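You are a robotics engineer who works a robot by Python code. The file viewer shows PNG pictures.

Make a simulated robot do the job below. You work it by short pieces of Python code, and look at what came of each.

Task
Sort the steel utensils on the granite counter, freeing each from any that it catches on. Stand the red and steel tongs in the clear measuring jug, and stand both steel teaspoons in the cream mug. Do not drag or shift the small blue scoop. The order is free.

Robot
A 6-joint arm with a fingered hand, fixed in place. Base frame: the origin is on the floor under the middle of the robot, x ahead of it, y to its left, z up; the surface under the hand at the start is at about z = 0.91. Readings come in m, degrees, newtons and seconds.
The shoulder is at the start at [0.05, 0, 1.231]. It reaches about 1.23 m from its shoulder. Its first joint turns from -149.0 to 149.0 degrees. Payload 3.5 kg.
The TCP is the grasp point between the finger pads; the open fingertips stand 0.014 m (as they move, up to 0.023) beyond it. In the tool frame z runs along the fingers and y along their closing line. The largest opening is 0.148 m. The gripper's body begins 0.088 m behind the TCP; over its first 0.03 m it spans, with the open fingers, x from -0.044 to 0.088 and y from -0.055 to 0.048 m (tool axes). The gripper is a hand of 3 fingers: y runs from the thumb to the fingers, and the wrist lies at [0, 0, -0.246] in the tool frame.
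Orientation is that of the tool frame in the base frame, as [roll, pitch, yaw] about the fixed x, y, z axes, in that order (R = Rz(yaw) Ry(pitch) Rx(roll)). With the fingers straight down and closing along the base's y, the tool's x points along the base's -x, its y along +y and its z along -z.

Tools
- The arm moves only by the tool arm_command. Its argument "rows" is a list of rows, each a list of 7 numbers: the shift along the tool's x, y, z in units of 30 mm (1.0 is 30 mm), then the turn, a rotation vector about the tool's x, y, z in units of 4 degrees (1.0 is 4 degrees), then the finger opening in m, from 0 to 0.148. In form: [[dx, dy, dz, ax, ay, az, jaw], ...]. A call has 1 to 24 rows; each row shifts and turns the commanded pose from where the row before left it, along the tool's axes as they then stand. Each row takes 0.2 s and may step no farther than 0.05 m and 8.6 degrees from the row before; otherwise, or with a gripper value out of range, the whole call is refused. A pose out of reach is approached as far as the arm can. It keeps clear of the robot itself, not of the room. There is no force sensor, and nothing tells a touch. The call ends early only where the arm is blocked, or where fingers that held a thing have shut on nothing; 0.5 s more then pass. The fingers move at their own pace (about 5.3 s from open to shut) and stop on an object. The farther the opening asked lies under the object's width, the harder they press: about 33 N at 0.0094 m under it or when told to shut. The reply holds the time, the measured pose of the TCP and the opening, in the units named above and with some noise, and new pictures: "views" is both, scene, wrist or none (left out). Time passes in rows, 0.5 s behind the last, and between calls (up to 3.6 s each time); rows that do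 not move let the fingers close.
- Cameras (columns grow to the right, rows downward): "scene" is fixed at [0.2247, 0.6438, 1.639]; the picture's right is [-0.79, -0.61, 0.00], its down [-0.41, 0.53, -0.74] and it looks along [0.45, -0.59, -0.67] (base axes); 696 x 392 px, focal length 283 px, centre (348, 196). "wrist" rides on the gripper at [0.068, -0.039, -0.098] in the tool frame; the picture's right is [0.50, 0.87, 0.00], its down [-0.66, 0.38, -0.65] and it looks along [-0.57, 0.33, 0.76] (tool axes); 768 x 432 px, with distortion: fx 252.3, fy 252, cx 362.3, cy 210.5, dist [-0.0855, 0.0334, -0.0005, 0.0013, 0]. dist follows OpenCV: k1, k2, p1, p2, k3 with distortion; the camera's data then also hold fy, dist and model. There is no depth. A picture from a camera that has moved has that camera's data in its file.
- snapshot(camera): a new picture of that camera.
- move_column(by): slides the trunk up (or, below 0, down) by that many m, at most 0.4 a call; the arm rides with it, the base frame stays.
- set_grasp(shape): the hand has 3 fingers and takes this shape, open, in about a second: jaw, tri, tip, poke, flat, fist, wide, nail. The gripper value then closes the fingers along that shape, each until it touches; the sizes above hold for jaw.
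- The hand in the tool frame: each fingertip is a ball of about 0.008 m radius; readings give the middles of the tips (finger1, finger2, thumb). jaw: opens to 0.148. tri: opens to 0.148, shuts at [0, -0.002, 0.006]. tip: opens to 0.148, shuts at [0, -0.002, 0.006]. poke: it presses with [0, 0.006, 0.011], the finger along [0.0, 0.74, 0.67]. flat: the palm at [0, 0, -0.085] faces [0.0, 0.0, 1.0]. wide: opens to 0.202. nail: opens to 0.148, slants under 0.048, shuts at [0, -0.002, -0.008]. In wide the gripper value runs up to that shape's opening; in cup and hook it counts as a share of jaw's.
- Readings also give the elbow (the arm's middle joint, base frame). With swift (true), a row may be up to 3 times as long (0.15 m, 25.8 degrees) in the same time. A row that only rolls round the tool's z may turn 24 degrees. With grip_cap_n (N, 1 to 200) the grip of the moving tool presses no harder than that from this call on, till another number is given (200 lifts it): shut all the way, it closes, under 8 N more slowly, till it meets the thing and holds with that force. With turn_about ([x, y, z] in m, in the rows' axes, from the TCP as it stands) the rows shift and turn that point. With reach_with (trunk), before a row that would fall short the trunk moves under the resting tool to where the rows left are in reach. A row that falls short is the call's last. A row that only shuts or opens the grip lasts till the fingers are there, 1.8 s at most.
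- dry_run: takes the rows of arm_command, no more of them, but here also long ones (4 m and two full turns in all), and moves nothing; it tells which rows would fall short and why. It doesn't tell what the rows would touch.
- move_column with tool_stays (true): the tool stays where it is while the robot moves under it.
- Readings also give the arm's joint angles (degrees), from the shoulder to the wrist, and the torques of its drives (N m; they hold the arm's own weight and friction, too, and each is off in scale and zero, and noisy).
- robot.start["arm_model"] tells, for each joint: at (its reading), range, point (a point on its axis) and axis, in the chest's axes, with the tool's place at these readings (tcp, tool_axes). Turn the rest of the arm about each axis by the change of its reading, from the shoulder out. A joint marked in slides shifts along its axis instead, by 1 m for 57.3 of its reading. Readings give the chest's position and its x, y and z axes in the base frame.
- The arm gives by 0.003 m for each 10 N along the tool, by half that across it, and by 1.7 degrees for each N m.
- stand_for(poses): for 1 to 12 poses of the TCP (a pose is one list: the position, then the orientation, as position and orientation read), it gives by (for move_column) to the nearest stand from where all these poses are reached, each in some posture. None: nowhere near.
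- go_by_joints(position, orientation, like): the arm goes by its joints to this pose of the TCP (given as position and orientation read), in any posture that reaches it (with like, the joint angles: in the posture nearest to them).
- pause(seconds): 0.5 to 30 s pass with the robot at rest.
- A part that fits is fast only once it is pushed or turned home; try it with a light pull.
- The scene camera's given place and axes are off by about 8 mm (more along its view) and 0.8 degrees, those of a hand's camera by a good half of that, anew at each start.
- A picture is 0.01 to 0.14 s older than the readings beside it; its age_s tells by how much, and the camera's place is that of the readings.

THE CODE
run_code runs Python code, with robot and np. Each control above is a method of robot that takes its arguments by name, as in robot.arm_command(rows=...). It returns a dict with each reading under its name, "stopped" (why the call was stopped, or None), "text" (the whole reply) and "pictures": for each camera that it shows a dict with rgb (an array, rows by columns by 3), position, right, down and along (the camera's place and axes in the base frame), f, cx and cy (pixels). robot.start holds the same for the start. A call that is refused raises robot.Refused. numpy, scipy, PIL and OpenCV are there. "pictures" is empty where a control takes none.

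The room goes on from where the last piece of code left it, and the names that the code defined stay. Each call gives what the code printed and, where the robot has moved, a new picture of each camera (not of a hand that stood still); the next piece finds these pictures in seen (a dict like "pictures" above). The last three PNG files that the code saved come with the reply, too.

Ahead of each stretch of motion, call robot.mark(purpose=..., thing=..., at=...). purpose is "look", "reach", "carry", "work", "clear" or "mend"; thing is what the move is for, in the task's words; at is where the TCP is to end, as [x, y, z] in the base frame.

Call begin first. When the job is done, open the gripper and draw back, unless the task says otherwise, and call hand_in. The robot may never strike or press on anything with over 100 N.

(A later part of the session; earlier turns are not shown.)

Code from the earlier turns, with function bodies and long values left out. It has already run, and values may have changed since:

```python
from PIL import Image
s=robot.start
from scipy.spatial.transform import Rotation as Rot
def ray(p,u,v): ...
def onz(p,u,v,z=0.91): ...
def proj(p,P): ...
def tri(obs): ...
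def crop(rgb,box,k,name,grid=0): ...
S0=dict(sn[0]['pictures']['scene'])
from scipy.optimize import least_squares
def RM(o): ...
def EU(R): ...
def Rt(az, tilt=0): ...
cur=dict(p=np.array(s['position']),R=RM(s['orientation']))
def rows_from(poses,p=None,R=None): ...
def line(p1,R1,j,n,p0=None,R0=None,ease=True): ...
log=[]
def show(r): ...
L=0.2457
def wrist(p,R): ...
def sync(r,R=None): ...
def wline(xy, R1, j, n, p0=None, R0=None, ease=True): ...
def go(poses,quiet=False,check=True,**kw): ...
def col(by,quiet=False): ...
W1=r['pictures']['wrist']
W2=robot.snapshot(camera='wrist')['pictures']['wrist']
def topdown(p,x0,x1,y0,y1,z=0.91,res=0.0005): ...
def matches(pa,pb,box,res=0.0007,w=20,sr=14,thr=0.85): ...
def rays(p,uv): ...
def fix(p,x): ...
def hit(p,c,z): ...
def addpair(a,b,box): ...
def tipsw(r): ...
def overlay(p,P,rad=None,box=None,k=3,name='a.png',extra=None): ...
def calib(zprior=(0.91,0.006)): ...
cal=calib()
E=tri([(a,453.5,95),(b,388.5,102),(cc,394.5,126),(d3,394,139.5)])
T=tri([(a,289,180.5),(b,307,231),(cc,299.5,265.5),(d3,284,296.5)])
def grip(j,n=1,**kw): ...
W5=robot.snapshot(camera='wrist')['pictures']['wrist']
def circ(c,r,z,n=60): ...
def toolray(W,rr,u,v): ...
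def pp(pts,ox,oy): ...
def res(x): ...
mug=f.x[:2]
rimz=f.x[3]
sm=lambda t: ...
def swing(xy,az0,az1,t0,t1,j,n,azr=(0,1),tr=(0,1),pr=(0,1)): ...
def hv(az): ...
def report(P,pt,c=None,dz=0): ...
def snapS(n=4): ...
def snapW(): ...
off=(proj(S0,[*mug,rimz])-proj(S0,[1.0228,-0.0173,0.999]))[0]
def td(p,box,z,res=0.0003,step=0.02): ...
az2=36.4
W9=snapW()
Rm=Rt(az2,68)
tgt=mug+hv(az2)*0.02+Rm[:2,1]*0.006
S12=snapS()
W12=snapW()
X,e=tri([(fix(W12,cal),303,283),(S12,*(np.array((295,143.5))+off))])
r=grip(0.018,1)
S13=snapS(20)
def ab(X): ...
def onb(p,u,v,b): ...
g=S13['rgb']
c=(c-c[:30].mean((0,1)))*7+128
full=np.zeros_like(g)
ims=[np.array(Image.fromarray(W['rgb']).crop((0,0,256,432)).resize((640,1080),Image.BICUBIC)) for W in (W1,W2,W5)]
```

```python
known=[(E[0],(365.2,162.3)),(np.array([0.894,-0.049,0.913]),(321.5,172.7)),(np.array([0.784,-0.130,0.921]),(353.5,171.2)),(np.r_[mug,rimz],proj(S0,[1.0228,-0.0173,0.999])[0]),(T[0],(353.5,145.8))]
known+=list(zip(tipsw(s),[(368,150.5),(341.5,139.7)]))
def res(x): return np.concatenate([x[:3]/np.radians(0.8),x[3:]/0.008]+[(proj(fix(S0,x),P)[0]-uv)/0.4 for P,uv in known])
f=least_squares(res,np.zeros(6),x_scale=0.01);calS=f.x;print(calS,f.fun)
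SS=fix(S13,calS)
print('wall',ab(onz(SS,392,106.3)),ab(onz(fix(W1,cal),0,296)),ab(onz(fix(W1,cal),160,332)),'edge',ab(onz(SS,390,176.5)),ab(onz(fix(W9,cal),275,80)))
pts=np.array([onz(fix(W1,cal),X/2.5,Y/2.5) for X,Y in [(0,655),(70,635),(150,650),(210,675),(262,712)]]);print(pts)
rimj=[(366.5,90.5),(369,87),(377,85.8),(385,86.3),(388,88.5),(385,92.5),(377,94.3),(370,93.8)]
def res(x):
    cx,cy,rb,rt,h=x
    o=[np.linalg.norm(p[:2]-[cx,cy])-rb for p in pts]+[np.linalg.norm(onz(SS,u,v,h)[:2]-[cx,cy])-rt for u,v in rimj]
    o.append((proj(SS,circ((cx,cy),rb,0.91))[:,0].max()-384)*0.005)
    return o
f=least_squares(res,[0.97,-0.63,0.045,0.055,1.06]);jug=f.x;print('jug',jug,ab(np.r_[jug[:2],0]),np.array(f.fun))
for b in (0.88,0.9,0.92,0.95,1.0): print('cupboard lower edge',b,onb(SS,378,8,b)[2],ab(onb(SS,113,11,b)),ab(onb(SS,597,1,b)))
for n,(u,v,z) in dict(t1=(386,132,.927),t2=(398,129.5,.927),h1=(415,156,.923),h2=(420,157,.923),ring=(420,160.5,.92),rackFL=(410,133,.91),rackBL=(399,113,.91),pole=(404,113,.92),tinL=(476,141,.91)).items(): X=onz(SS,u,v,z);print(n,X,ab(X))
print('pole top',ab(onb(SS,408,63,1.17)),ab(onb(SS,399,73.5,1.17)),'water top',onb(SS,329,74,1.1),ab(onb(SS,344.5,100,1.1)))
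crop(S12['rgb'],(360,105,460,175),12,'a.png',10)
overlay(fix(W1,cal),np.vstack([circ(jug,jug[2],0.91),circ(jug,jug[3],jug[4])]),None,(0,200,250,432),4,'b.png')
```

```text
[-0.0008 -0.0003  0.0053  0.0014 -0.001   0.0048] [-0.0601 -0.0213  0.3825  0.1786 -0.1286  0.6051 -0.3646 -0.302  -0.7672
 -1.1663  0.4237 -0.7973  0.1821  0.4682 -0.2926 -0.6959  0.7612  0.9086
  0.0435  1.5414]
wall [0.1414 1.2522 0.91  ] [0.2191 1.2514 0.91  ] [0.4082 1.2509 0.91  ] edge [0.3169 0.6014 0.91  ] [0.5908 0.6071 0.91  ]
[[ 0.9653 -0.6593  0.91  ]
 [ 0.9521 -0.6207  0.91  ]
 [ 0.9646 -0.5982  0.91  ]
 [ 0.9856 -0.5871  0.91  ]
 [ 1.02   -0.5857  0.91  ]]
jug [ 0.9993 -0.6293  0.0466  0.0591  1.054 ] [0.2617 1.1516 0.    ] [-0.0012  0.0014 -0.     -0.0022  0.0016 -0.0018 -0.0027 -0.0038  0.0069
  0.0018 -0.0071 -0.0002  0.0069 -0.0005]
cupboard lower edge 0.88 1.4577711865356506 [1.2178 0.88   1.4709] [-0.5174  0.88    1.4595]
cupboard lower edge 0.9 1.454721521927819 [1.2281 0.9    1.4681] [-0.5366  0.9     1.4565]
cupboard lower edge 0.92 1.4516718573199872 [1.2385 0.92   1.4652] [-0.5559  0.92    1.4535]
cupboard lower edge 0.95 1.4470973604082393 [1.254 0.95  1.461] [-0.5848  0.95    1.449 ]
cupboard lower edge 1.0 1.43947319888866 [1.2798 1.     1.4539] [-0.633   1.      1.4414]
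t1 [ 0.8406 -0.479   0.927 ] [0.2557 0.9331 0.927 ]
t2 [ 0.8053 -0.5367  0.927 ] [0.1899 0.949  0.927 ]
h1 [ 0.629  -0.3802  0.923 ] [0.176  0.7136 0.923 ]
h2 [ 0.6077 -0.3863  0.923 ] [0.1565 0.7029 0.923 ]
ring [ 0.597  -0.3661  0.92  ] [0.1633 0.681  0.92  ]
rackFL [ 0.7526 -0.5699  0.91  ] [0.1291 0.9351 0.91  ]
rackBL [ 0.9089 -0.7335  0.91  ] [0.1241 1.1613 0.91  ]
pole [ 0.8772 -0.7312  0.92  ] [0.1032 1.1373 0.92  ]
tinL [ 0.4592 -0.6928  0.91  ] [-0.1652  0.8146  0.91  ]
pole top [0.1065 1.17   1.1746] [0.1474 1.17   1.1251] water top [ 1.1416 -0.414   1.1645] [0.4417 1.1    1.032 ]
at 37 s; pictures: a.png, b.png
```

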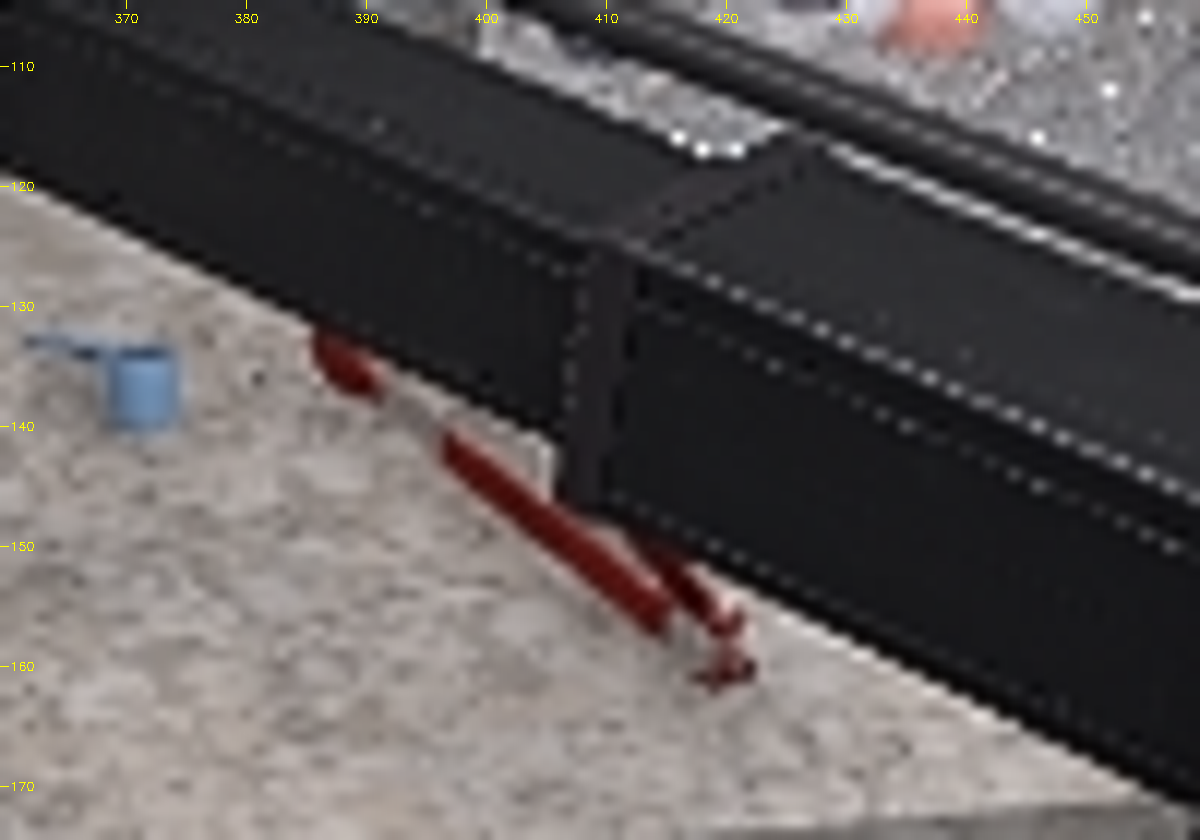

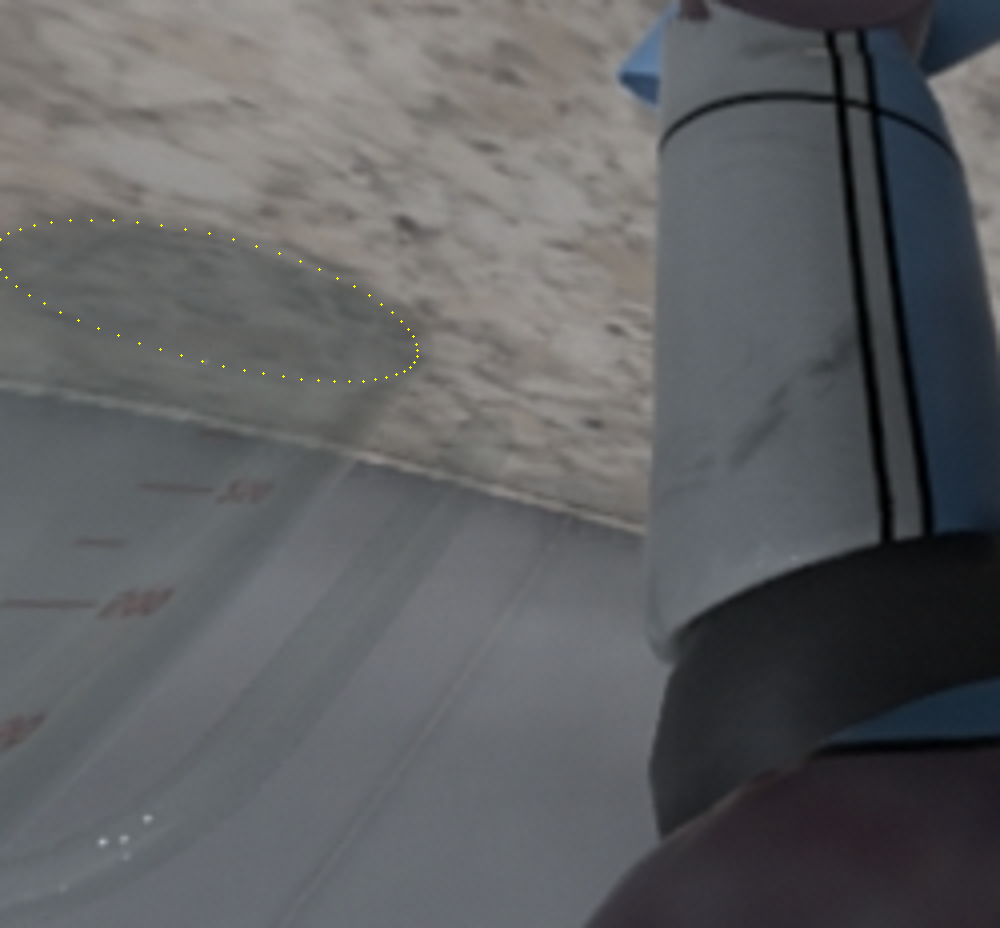

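```python
robot.mark(purpose='clear',thing='second steel teaspoon',at=list(cur['p']+[0,0,0.10]))
r=col(0.10,quiet=True)
g3=np.array([0.651,-0.400]);az3=148.5
g3=g3+Rt(az3)[:2,1]*0.008
robot.mark(purpose='reach',thing='red and steel tongs',at=[g3[0],g3[1],0.926])
r=robot.set_grasp(shape='jaw'); W14=snapW()
P=swing(g3,az2,az3,68,0,0.10,24,tr=(0.05,1),pr=(0,1),azr=(0,1))
print(np.linalg.norm(np.array(rows_from(P))[:,3:6],axis=1).max()*4)
r=go(P)
S15=snapS(12);W15=snapW();r15=r
crop(W15['rgb'],(140,0,620,380),3,'a.png',20)
crop(S15['rgb'],(260,70,440,180),8,'b.png',10)
crop(W14['rgb'],(180,130,420,340),4,'c.png',20)
```

```text
8.295834046833576
Traceback (most recent call last):
  File "code30", line 10, in <module>
    r=go(P)
  File "code7", line 18, in go
    if 'every row is in reach' not in t: raise RuntimeError(t)
                                         ^^^^^^^^^^^^^^^^^^^^^
RuntimeError: would fall short: row 16 (row 16: the arm can't take that pose from this posture; short by 0.022 m and 5.0 degrees; another posture of the arm reaches the last pose; with reach_with the robot looks for a place from which the rows are in reach)
fingertips at the last pose, as now bent (base frame): [[0.616, -0.322, 0.985], [0.735, -0.394, 0.985], [0.612, -0.461, 0.985]]
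at 39 s; pictures: scene, wrist
```

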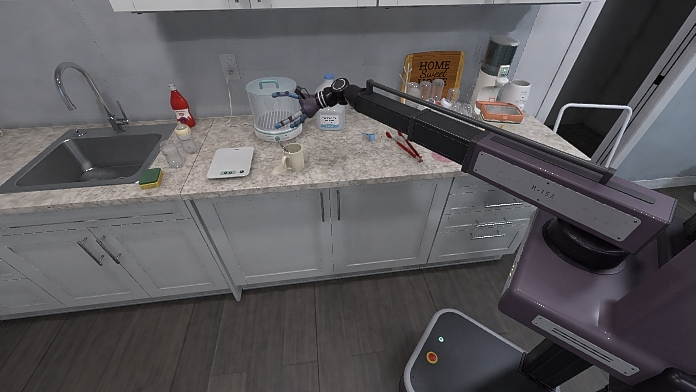

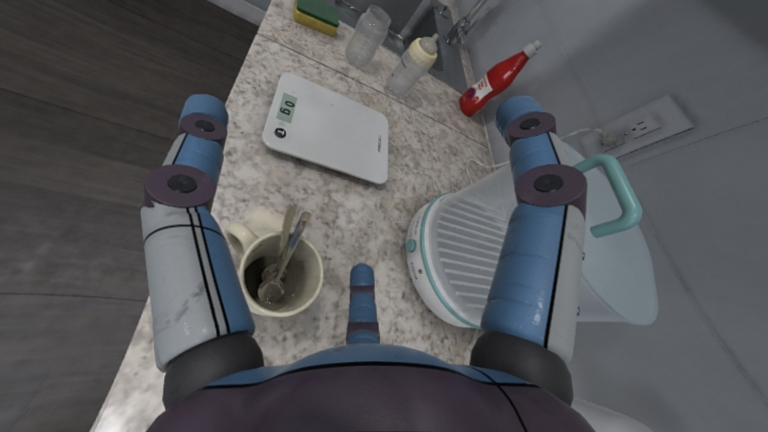

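```python
def ik(p,R):
    w=wrist(p,R);v=w[:2]-[0.05,0];a=np.arctan2(v[1],v[0]);Q=Rot.from_euler('z',-a).as_matrix()@R
    z=Q[:,2];pitch=-np.degrees(np.arccos(z[0]));roll=np.arctan2(z[1],-z[2])
    ax=np.array([0,np.cos(roll),np.sin(roll)]);q7=np.arctan2(np.cross(ax,Q[:,0])@z,ax@Q[:,0])
    return np.array([-np.degrees(a),np.linalg.norm(v),np.degrees(roll),pitch,np.degrees(q7)])
for q,Q,j in P[::2]: print(ik(q,Q).round(2),q)
for kw in [dict(tr=(0.05,0.85),pr=(0,0.9),azr=(0.03,1)),dict(tr=(0.05,0.8),pr=(0,1),azr=(0,1)),dict(tr=(0.0,0.9),pr=(0,0.9),azr=(0,1))]:
    P=swing(g3,az2,az3,68,0,0.10,24,**kw)
    print(kw,np.linalg.norm(np.array(rows_from(P))[:,3:6],axis=1).max()*4,min(ik(q,Q)[3] for q,Q,j in P),robot.dry_run(rows=rows_from(P))['text'].split('\n')[0])
```

```text
[ 10.34   0.81  61.2  -51.05  19.06] [ 1.0313 -0.0088  1.146 ]
[ 12.2    0.82  61.9  -56.78  16.3 ] [ 1.017  -0.0235  1.1412]
[ 15.11   0.83  60.43 -67.09  12.46] [ 0.9909 -0.0502  1.1264]
[ 18.24   0.84  56.43 -79.69   6.78] [ 0.9555 -0.0863  1.1044]
[ 20.86   0.86  49.54 -92.07  -1.77] [ 0.9136 -0.1291  1.0787]
[  22.72    0.87   39.66 -101.84  -13.89] [ 0.8678 -0.1759  1.0529]
[  24.04    0.87   27.72 -107.1   -29.23] [ 0.8206 -0.2241  1.0302]
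[  25.31    0.84   16.06 -107.28  -45.88] [ 0.7748 -0.271   1.0126]
[  26.96    0.81    7.22 -103.52  -61.56] [ 0.7329 -0.3138  1.001 ]
[ 29.1    0.77   2.18 -98.09 -74.88] [ 0.6976 -0.3499  0.995 ]
[ 31.31   0.74   0.28 -93.21 -84.99] [ 0.6714 -0.3766  0.9927]
[ 32.8    0.72  -0.   -90.38 -90.73] [ 0.6571 -0.3912  0.9923]
{'tr': (0.05, 0.85), 'pr': (0, 0.9), 'azr': (0.03, 1)} 8.909272146992215 -101.78174189240427 every row is in reach
{'tr': (0.05, 0.8), 'pr': (0, 1), 'azr': (0, 1)} 8.918683267078068 -99.33653326572338 every row is in reach
{'tr': (0.0, 0.9), 'pr': (0, 0.9), 'azr': (0, 1)} 8.421036064758066 -103.26414287863983 would fall short: row 16 (row 16: the arm can't take that pose from this posture; short by 0.021 m and 5.0 degrees; another posture of the arm reaches the last pose; with reach_with the robot looks for a place from which the rows are in reach)
at 39 s; pictures: scene, wrist
```

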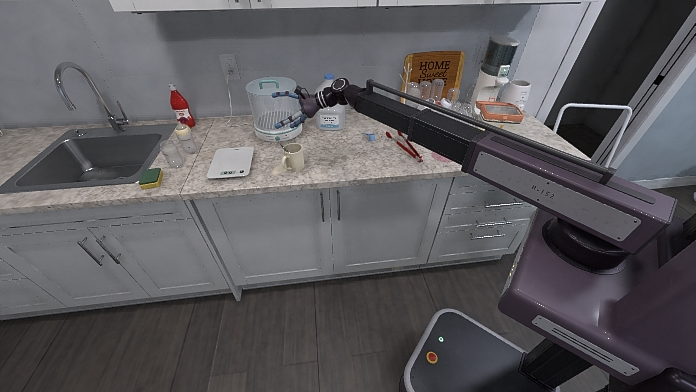

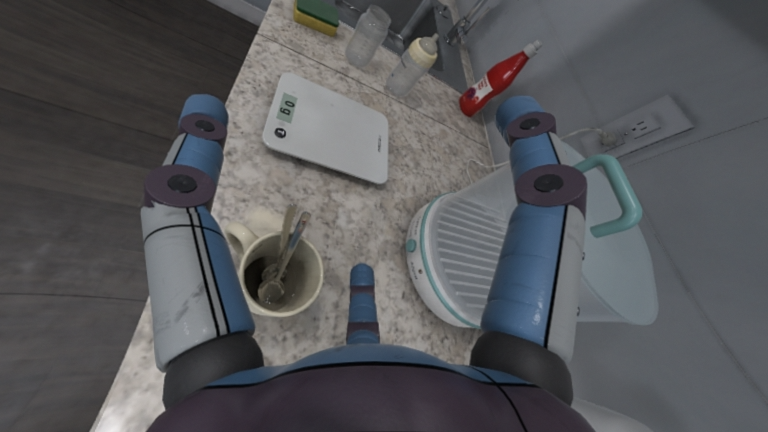

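```python
def fk(q,wz):
    a=-np.radians(q[0]);ro,pi,q7=np.radians(q[2:]);
    z=np.array([np.cos(pi),-np.sin(pi)*np.sin(ro),np.sin(pi)*np.cos(ro)]);ax=np.array([0,np.cos(ro),np.sin(ro)])
    x=ax*np.cos(q7)+np.cross(z,ax)*np.sin(q7);R=Rot.from_euler('z',a).as_matrix()@np.stack([x,np.cross(z,x),z],1)
    w=np.array([0.05+q[1]*np.cos(a),q[1]*np.sin(a),wz]);return w+L*R[:,2],R
ez=lambda t:(lambda t:0.35*t+0.65*sm(t))(np.clip(t,0,1))
def jpath(xy,R1,j,n):
    wz=wrist(cur['p'],cur['R'])[2];q0=ik(cur['p'],cur['R']);q1=ik(np.r_[xy[:2],0],R1)
    return [(*fk(q0+(q1-q0)*ez(i/n),wz),j) for i in range(1,n+1)]
P=jpath(g3,Rt(az3),0.10,23)
for q,Q,j in P[::2]: t=q+Q@[-0.071,0.041,0.006];print(q,t,round(np.linalg.norm(t[:2]-mug),3))
assert min((q+Q@[-0.071,0.041,0.006])[2] for q,Q,j in P)>0.972
assert all((lambda t:t[2]>1.03 or np.linalg.norm(t[:2]-mug)>0.07)(q+Q@[-0.071,0.041,0.006]) for q,Q,j in P)
r=go(P)
S15=snapS(12);W15=snapW();r15=r
crop(W15['rgb'],(140,0,620,380),3,'a.png',20)
crop(S15['rgb'],(260,70,440,180),8,'b.png',10)
```

```text
[ 1.029  -0.0136  1.1417] [ 1.0379 -0.062   1.0758] 0.054
[ 1.0156 -0.0346  1.1285] [ 1.0292 -0.0908  1.0702] 0.078
[ 0.9955 -0.0644  1.1104] [ 1.0159 -0.1288  1.0636] 0.115
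[ 0.9686 -0.1018  1.0888] [ 0.9977 -0.1717  1.0568] 0.159
[ 0.9349 -0.1449  1.0659] [ 0.9742 -0.2153  1.0496] 0.205
[ 0.8949 -0.1915  1.0439] [ 0.9453 -0.2564  1.0413] 0.252
[ 0.8499 -0.2387  1.0248] [ 0.9111 -0.2932  1.0312] 0.298
[ 0.8024 -0.2833  1.0101] [ 0.8726 -0.3249  1.0197] 0.341
[ 0.7554 -0.3228  1.0002] [ 0.8321 -0.3511  1.0082] 0.383
[ 0.7126 -0.355   0.9949] [ 0.7931 -0.3716  0.9981] 0.42
[ 0.678  -0.3787  0.9927] [ 0.7598 -0.3864  0.9907] 0.451
[ 0.6552 -0.3932  0.9923] [ 0.7371 -0.3953  0.9863] 0.471
Traceback (most recent call last):
  File "code32", line 15, in <module>
    r=go(P)
  File "code7", line 18, in go
    if 'every row is in reach' not in t: raise RuntimeError(t)
                                         ^^^^^^^^^^^^^^^^^^^^^
RuntimeError: would fall short: row 16, 20 (row 16: the arm can't take that pose from this posture; short by 0.011 m and 2.0 degrees; another posture of the arm reaches the last pose; with reach_with the robot looks for a place from which the rows are in reach)
fingertips at the last pose, as now bent (base frame): [[0.616, -0.322, 0.985], [0.735, -0.394, 0.985], [0.612, -0.461, 0.985]]
at 39 s; pictures: scene, wrist
```

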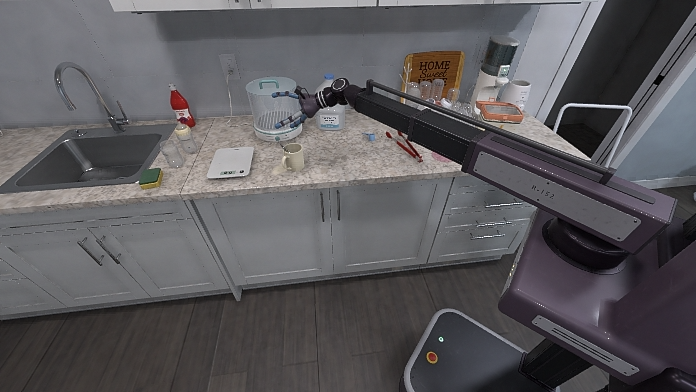

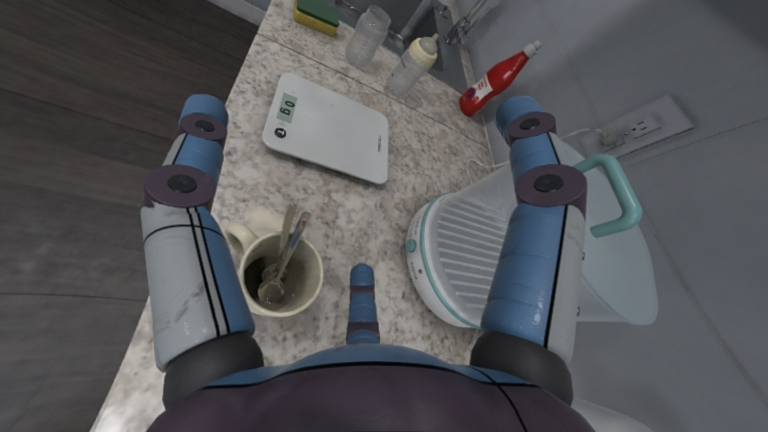

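```python
def shifted(P,dz): return [(q+[0,0,dz*min(1,(i+1)/(0.6*len(P)))],Q,j) for i,(q,Q,j) in enumerate(P)]
for dz in np.arange(-0.003,0.0031,0.0005):
    print(round(dz,4),robot.dry_run(rows=rows_from(shifted(P,dz)))['text'].split('\n')[0][:110])
```

```text
-0.003 every row is in reach
-0.0025 every row is in reach
-0.002 every row is in reach
-0.0015 every row is in reach
-0.001 every row is in reach
-0.0005 every row is in reach
0.0 would fall short: row 16, 20 (row 16: the arm can't take that pose from this posture; short by 0.011 m and 2.0
0.0005 would fall short: row 16, 18, 20 (row 16: the arm can't take that pose from this posture; short by 0.033 m and
0.001 would fall short: row 14, 20 (row 14: the arm can't take that pose from this posture; short by 0.011 m and 3.0
0.0015 would fall short: row 14, 18, 20, 23 (row 14: the arm can't take that pose from this posture; short by 0.021 m
0.002 would fall short: row 14, 17, 19, 20, 22 (row 14: the arm can't take that pose from this posture; short by 0.0
0.0025 would fall short: row 13, 20 (row 13: the arm can't take that pose from this posture; short by 0.011 m and 3.0
0.003 would fall short: row 13, 17, 19, 20, 22 (row 13: the arm can't take that pose from this posture; short by 0.0
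at 39 s; pictures: scene, wrist
```

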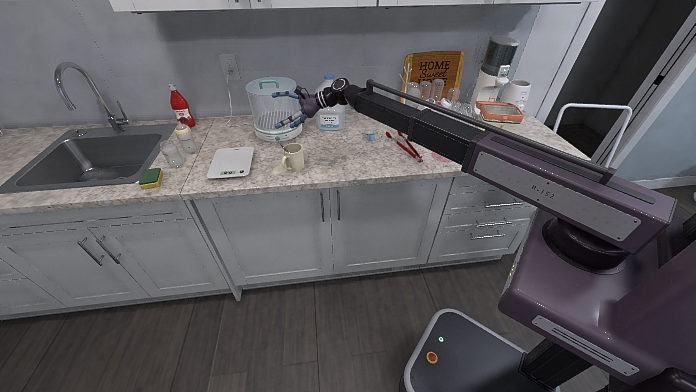

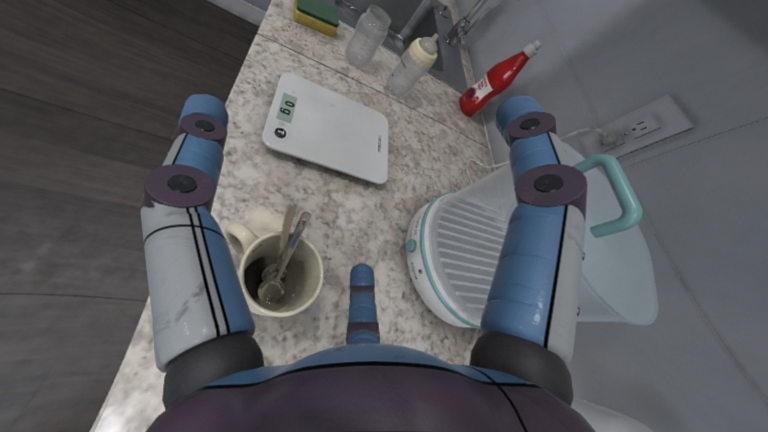

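```python
def centred(P):
    ok=[dz for dz in np.arange(-0.006,0.0061,0.0005) if 'every row is in reach' in robot.dry_run(rows=rows_from(shifted(P,dz)))['text']]
    print('band',min(ok),max(ok),len(ok)); return shifted(P,float(np.median(ok)))
r=go(centred(P))
S15=snapS(12);W15=snapW();r15=r
crop(W15['rgb'],(140,0,620,380),3,'a.png',20)
crop(S15['rgb'],(260,70,440,180),8,'b.png',10)
```

```text
band -0.0029999999999999975 -0.0004999999999999952 6
!!! t: 42.7
position: [0.8579, -0.2303, 1.0276]
orientation: [150.0, -8.0, 108.5]
finger_gap: 0.0995
shape: jaw
fingertips: [[0.0507, 0.029, 0.006], [-0.0497, 0.0297, 0.0054], [-0.0002, -0.0589, 0.0053]]
joint angles: [23.0, 0.0, 8.1, 10.3, 26.3, -72.9, -43.4]
joint torques: [-0.41, 0.04, 0.1, 0.11, 0.34, 0.13, 0.05]
elbow: [0.6583, -0.258, 1.2395]
out of reach, approached as far as the arm can: row 13 (row 13: the arm can't take that pose from this posture; short by 0.013 m and 2.0 degrees)
joints allow a turn about the tool's z of: [210.0, -130.0]
trunk travel left (down, up): [-0.753, 0.217]
chest position: [0.0, -0.0002, 1.2387]
chest axes: [[1.0, 0.0, 0.0], [0.0, 1.0, 0.0], [0.0, 0.0, 1.0]]
t 42.7
stopped None
position [0.8579, -0.2303, 1.0276]
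orientation [150.0, -8.0, 108.5]
finger_gap 0.0995
fingertips [[0.0507, 0.029, 0.006], [-0.0497, 0.0297, 0.0054], [-0.0002, -0.0589, 0.0053]]
joint angles [23.0, 0.0, 8.1, 10.3, 26.3, -72.9, -43.4]
joint torques [-0.41, 0.04, 0.1, 0.11, 0.34, 0.13, 0.05]
chest position [0.0, -0.0002, 1.2387]
cmd [ 0.8579 -0.2303  1.0276] [150.   -8.  108.5]
at 43 s; pictures: scene, wrist, a.png, b.png
```

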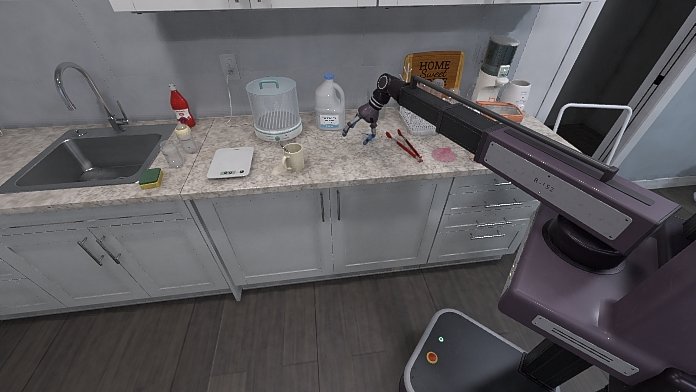

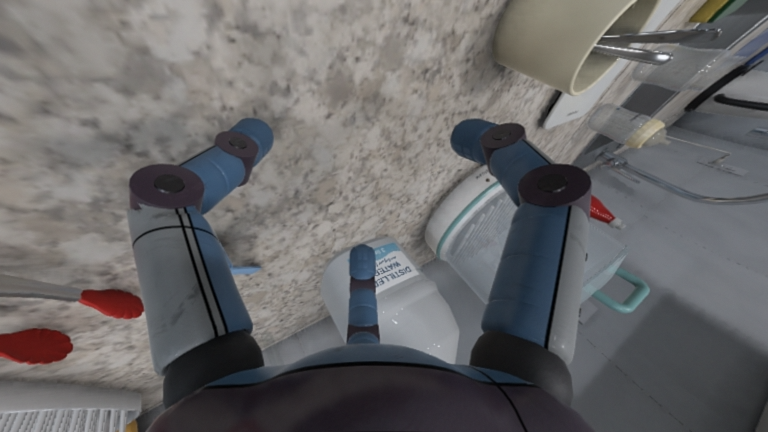

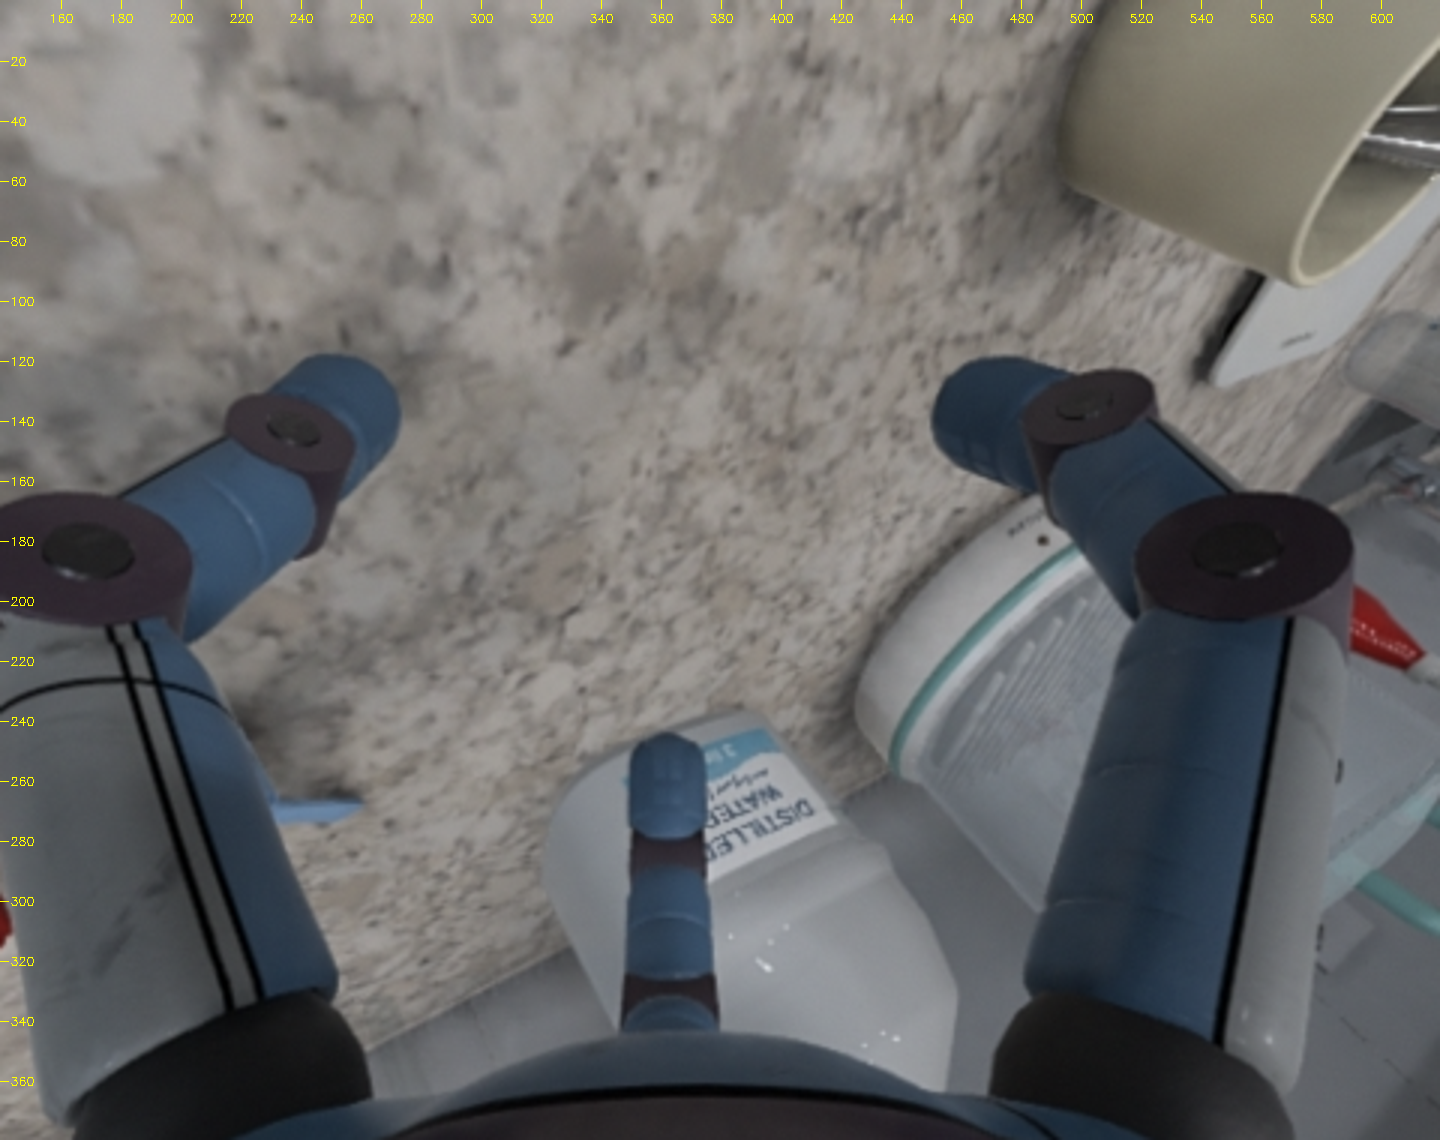

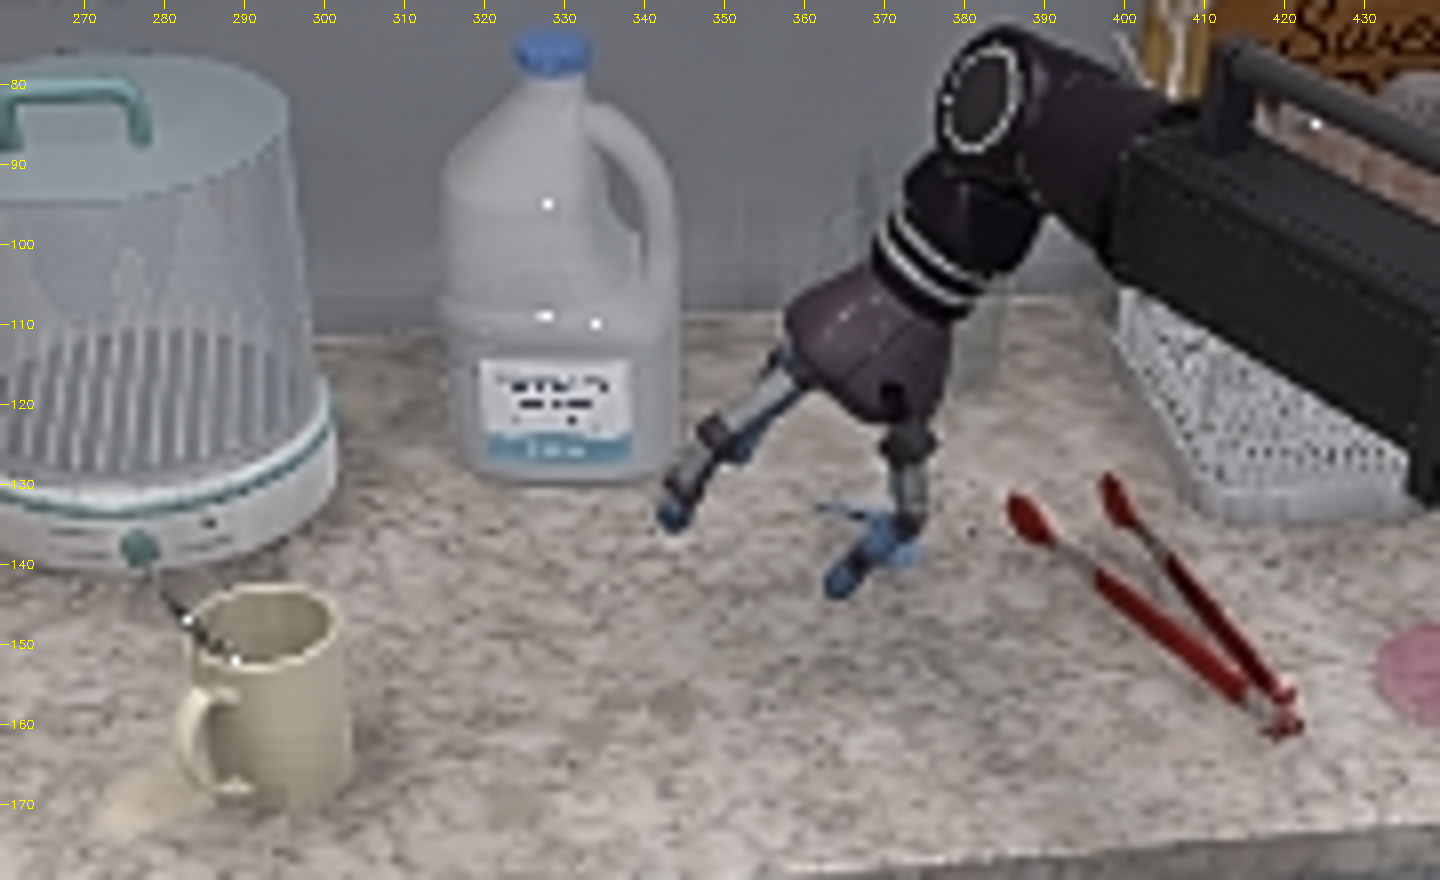

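```python
def gj(p,R,like=None):
    kw={} if like is None else dict(like=like)
    r=robot.go_by_joints(position=[float(x) for x in p],orientation=[float(x) for x in EU(R)],**kw); log.append(r)
    cur['p'],cur['R']=np.array(p,float),R; print(r['text']); return r
r=gj([g3[0],g3[1],0.9926],Rt(az3),like=[33,0,7,9,0,-90,-91.5])
S16=snapS(12);W16=snapW();r16=r
crop(W16['rgb'],(140,0,620,380),3,'a.png',20)
crop(W15['rgb'],(0,250,200,400),6,'b.png',10)
```

```text
t: 44.5
position: [0.6549, -0.3931, 0.9928]
orientation: [179.9, 0.1, 148.4]
finger_gap: 0.0995
shape: jaw
fingertips: [[0.0507, 0.029, 0.006], [-0.0497, 0.0297, 0.0054], [-0.0002, -0.0589, 0.0053]]
joint angles: [33.1, 0.0, 7.0, 9.1, 0.1, -90.0, -91.6]
joint torques: [-0.55, 0.04, 0.21, 0.31, -0.09, -0.08, 0.03]
elbow: [0.573, -0.3382, 1.2374]
trunk travel left (down, up): [-0.753, 0.217]
chest position: [0.0, -0.0002, 1.2387]
chest axes: [[1.0, 0.0, 0.0], [0.0, 1.0, 0.0], [0.0, 0.0, 1.0]]
at 44 s; pictures: scene, wrist, a.png, b.png
```

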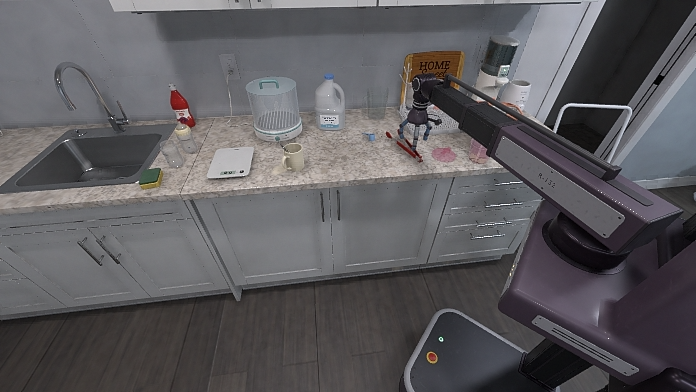

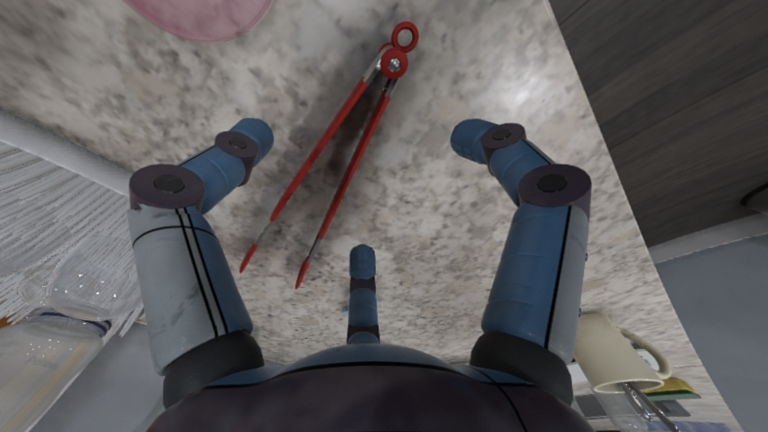

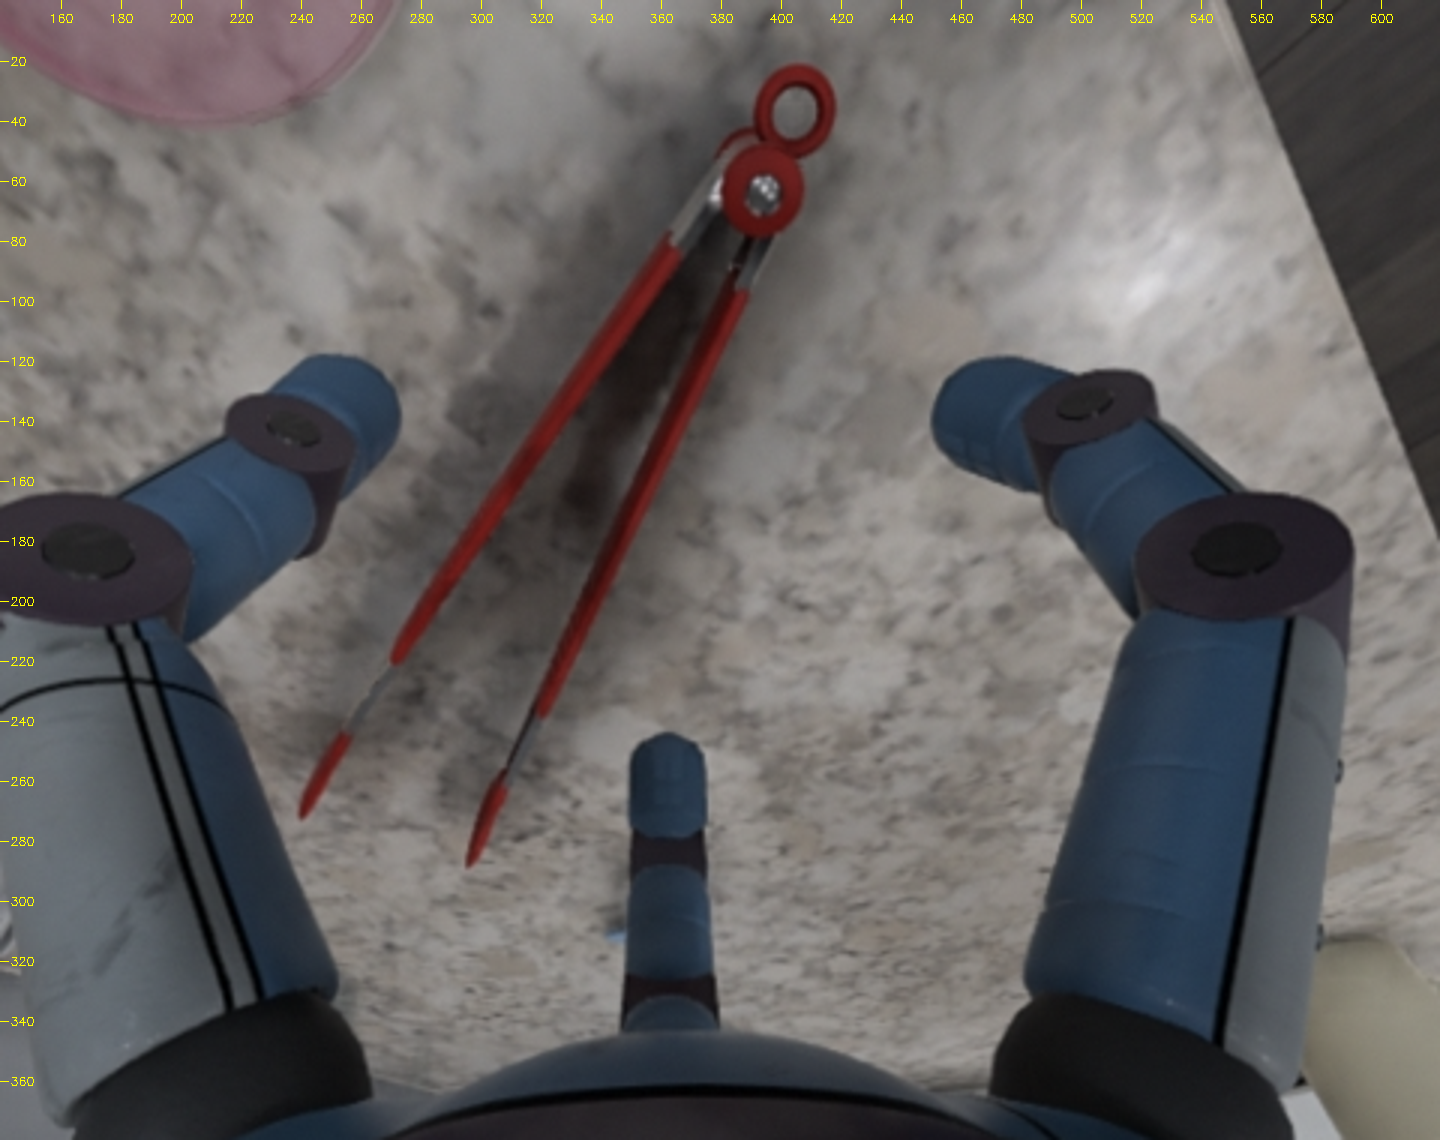

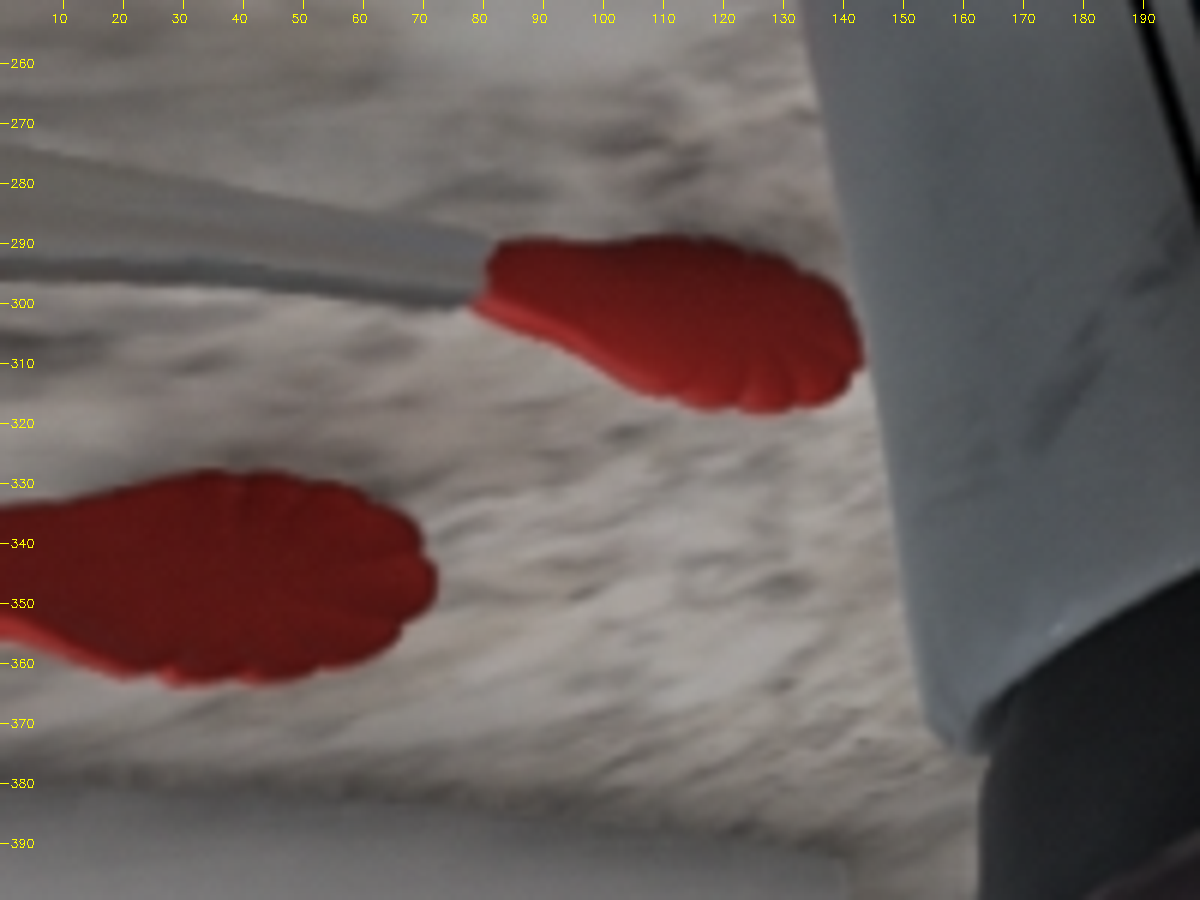

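```python
A,B=fix(W15,cal),fix(W16,cal);R=RM(r16['orientation']);tl=lambda X:R.T@(X-r16['position'])
t1,e=tri([(A,143,309),(B,296,288)]);print('tip1',t1,e,tl(t1))
t2,e=tri([(A,72,347),(B,240,272)]);print('tip2',t2,e,tl(t2),np.linalg.norm(t1-t2))
h,e=tri([(B,394,64),(fix(S15,calS),420,156)]);print('hinge top',h,e,tl(h))
for n,(u,v,z) in dict(ringend=(410,22,.922),ring=(405,36,.922),hinge=(394,64,.934),L0=(362,79,.925),R0=(389,97,.932),L1=(270,219,.928),R1=(323,238,.934),Lm=(316,146,.92),Rm=(355,170,.93)).items(): X=onz(B,u,v,z);print(n,X,tl(X))
S16=snapS(24)
g=S16['rgb'];c=g[75:130,350:410]
gr=c[...,1]-0.5*(c[...,0]+c[...,2]);lum=c.mean(2)
a=np.clip(128+(gr-np.median(gr))*25,0,255);b=np.clip(128+(lum-np.median(lum,1,keepdims=True))*8,0,255)
for n,x in (('a.png',a),('b.png',b)):
    full=np.zeros_like(g);full[75:130,350:410]=x[...,None]
    q=fix(S16,calS);q['rgb']=full
    overlay(q,np.vstack([circ(jug,jug[2],0.91),circ(jug,jug[3],jug[4])]),None,(350,75,410,130),16,n)
crop(g,(350,60,520,175),8,'c.png',10)
```

```text
tip1 [ 0.8441 -0.4778  0.9286] [0.002, 0.002] [-0.2055  0.0269  0.0646]
tip2 [ 0.8119 -0.5367  0.9261] [0.0032, 0.0032] [-0.2088 -0.0402  0.067 ] 0.06718610982692652
hinge top [ 0.6053 -0.3746  0.9361] [0.0011, 0.0011] [ 0.052  -0.0103  0.0566]
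ringend [ 0.5874 -0.3648  0.922 ] [ 0.0725 -0.0114  0.0707]
ring [ 0.5942 -0.3671  0.922 ] [ 0.0655 -0.0098  0.0707]
hinge [ 0.6068 -0.3741  0.934 ] [ 0.051  -0.0092  0.0587]
L0 [ 0.6166 -0.3927  0.925 ] [ 0.0329 -0.0198  0.0677]
R0 [ 0.626  -0.3761  0.932 ] [ 0.0336 -0.0007  0.0607]
L1 [ 0.7316 -0.4803  0.928 ] [-0.1109 -0.0341  0.0649]
R1 [ 0.7521 -0.433   0.934 ] [-0.1036  0.0168  0.059 ]
Lm [ 0.6644 -0.4289  0.92  ] [-0.0267 -0.0256  0.0728]
Rm [ 0.6805 -0.3997  0.93  ] [-0.0251  0.0077  0.0629]
at 44 s; pictures: a.png, b.png, c.png
```

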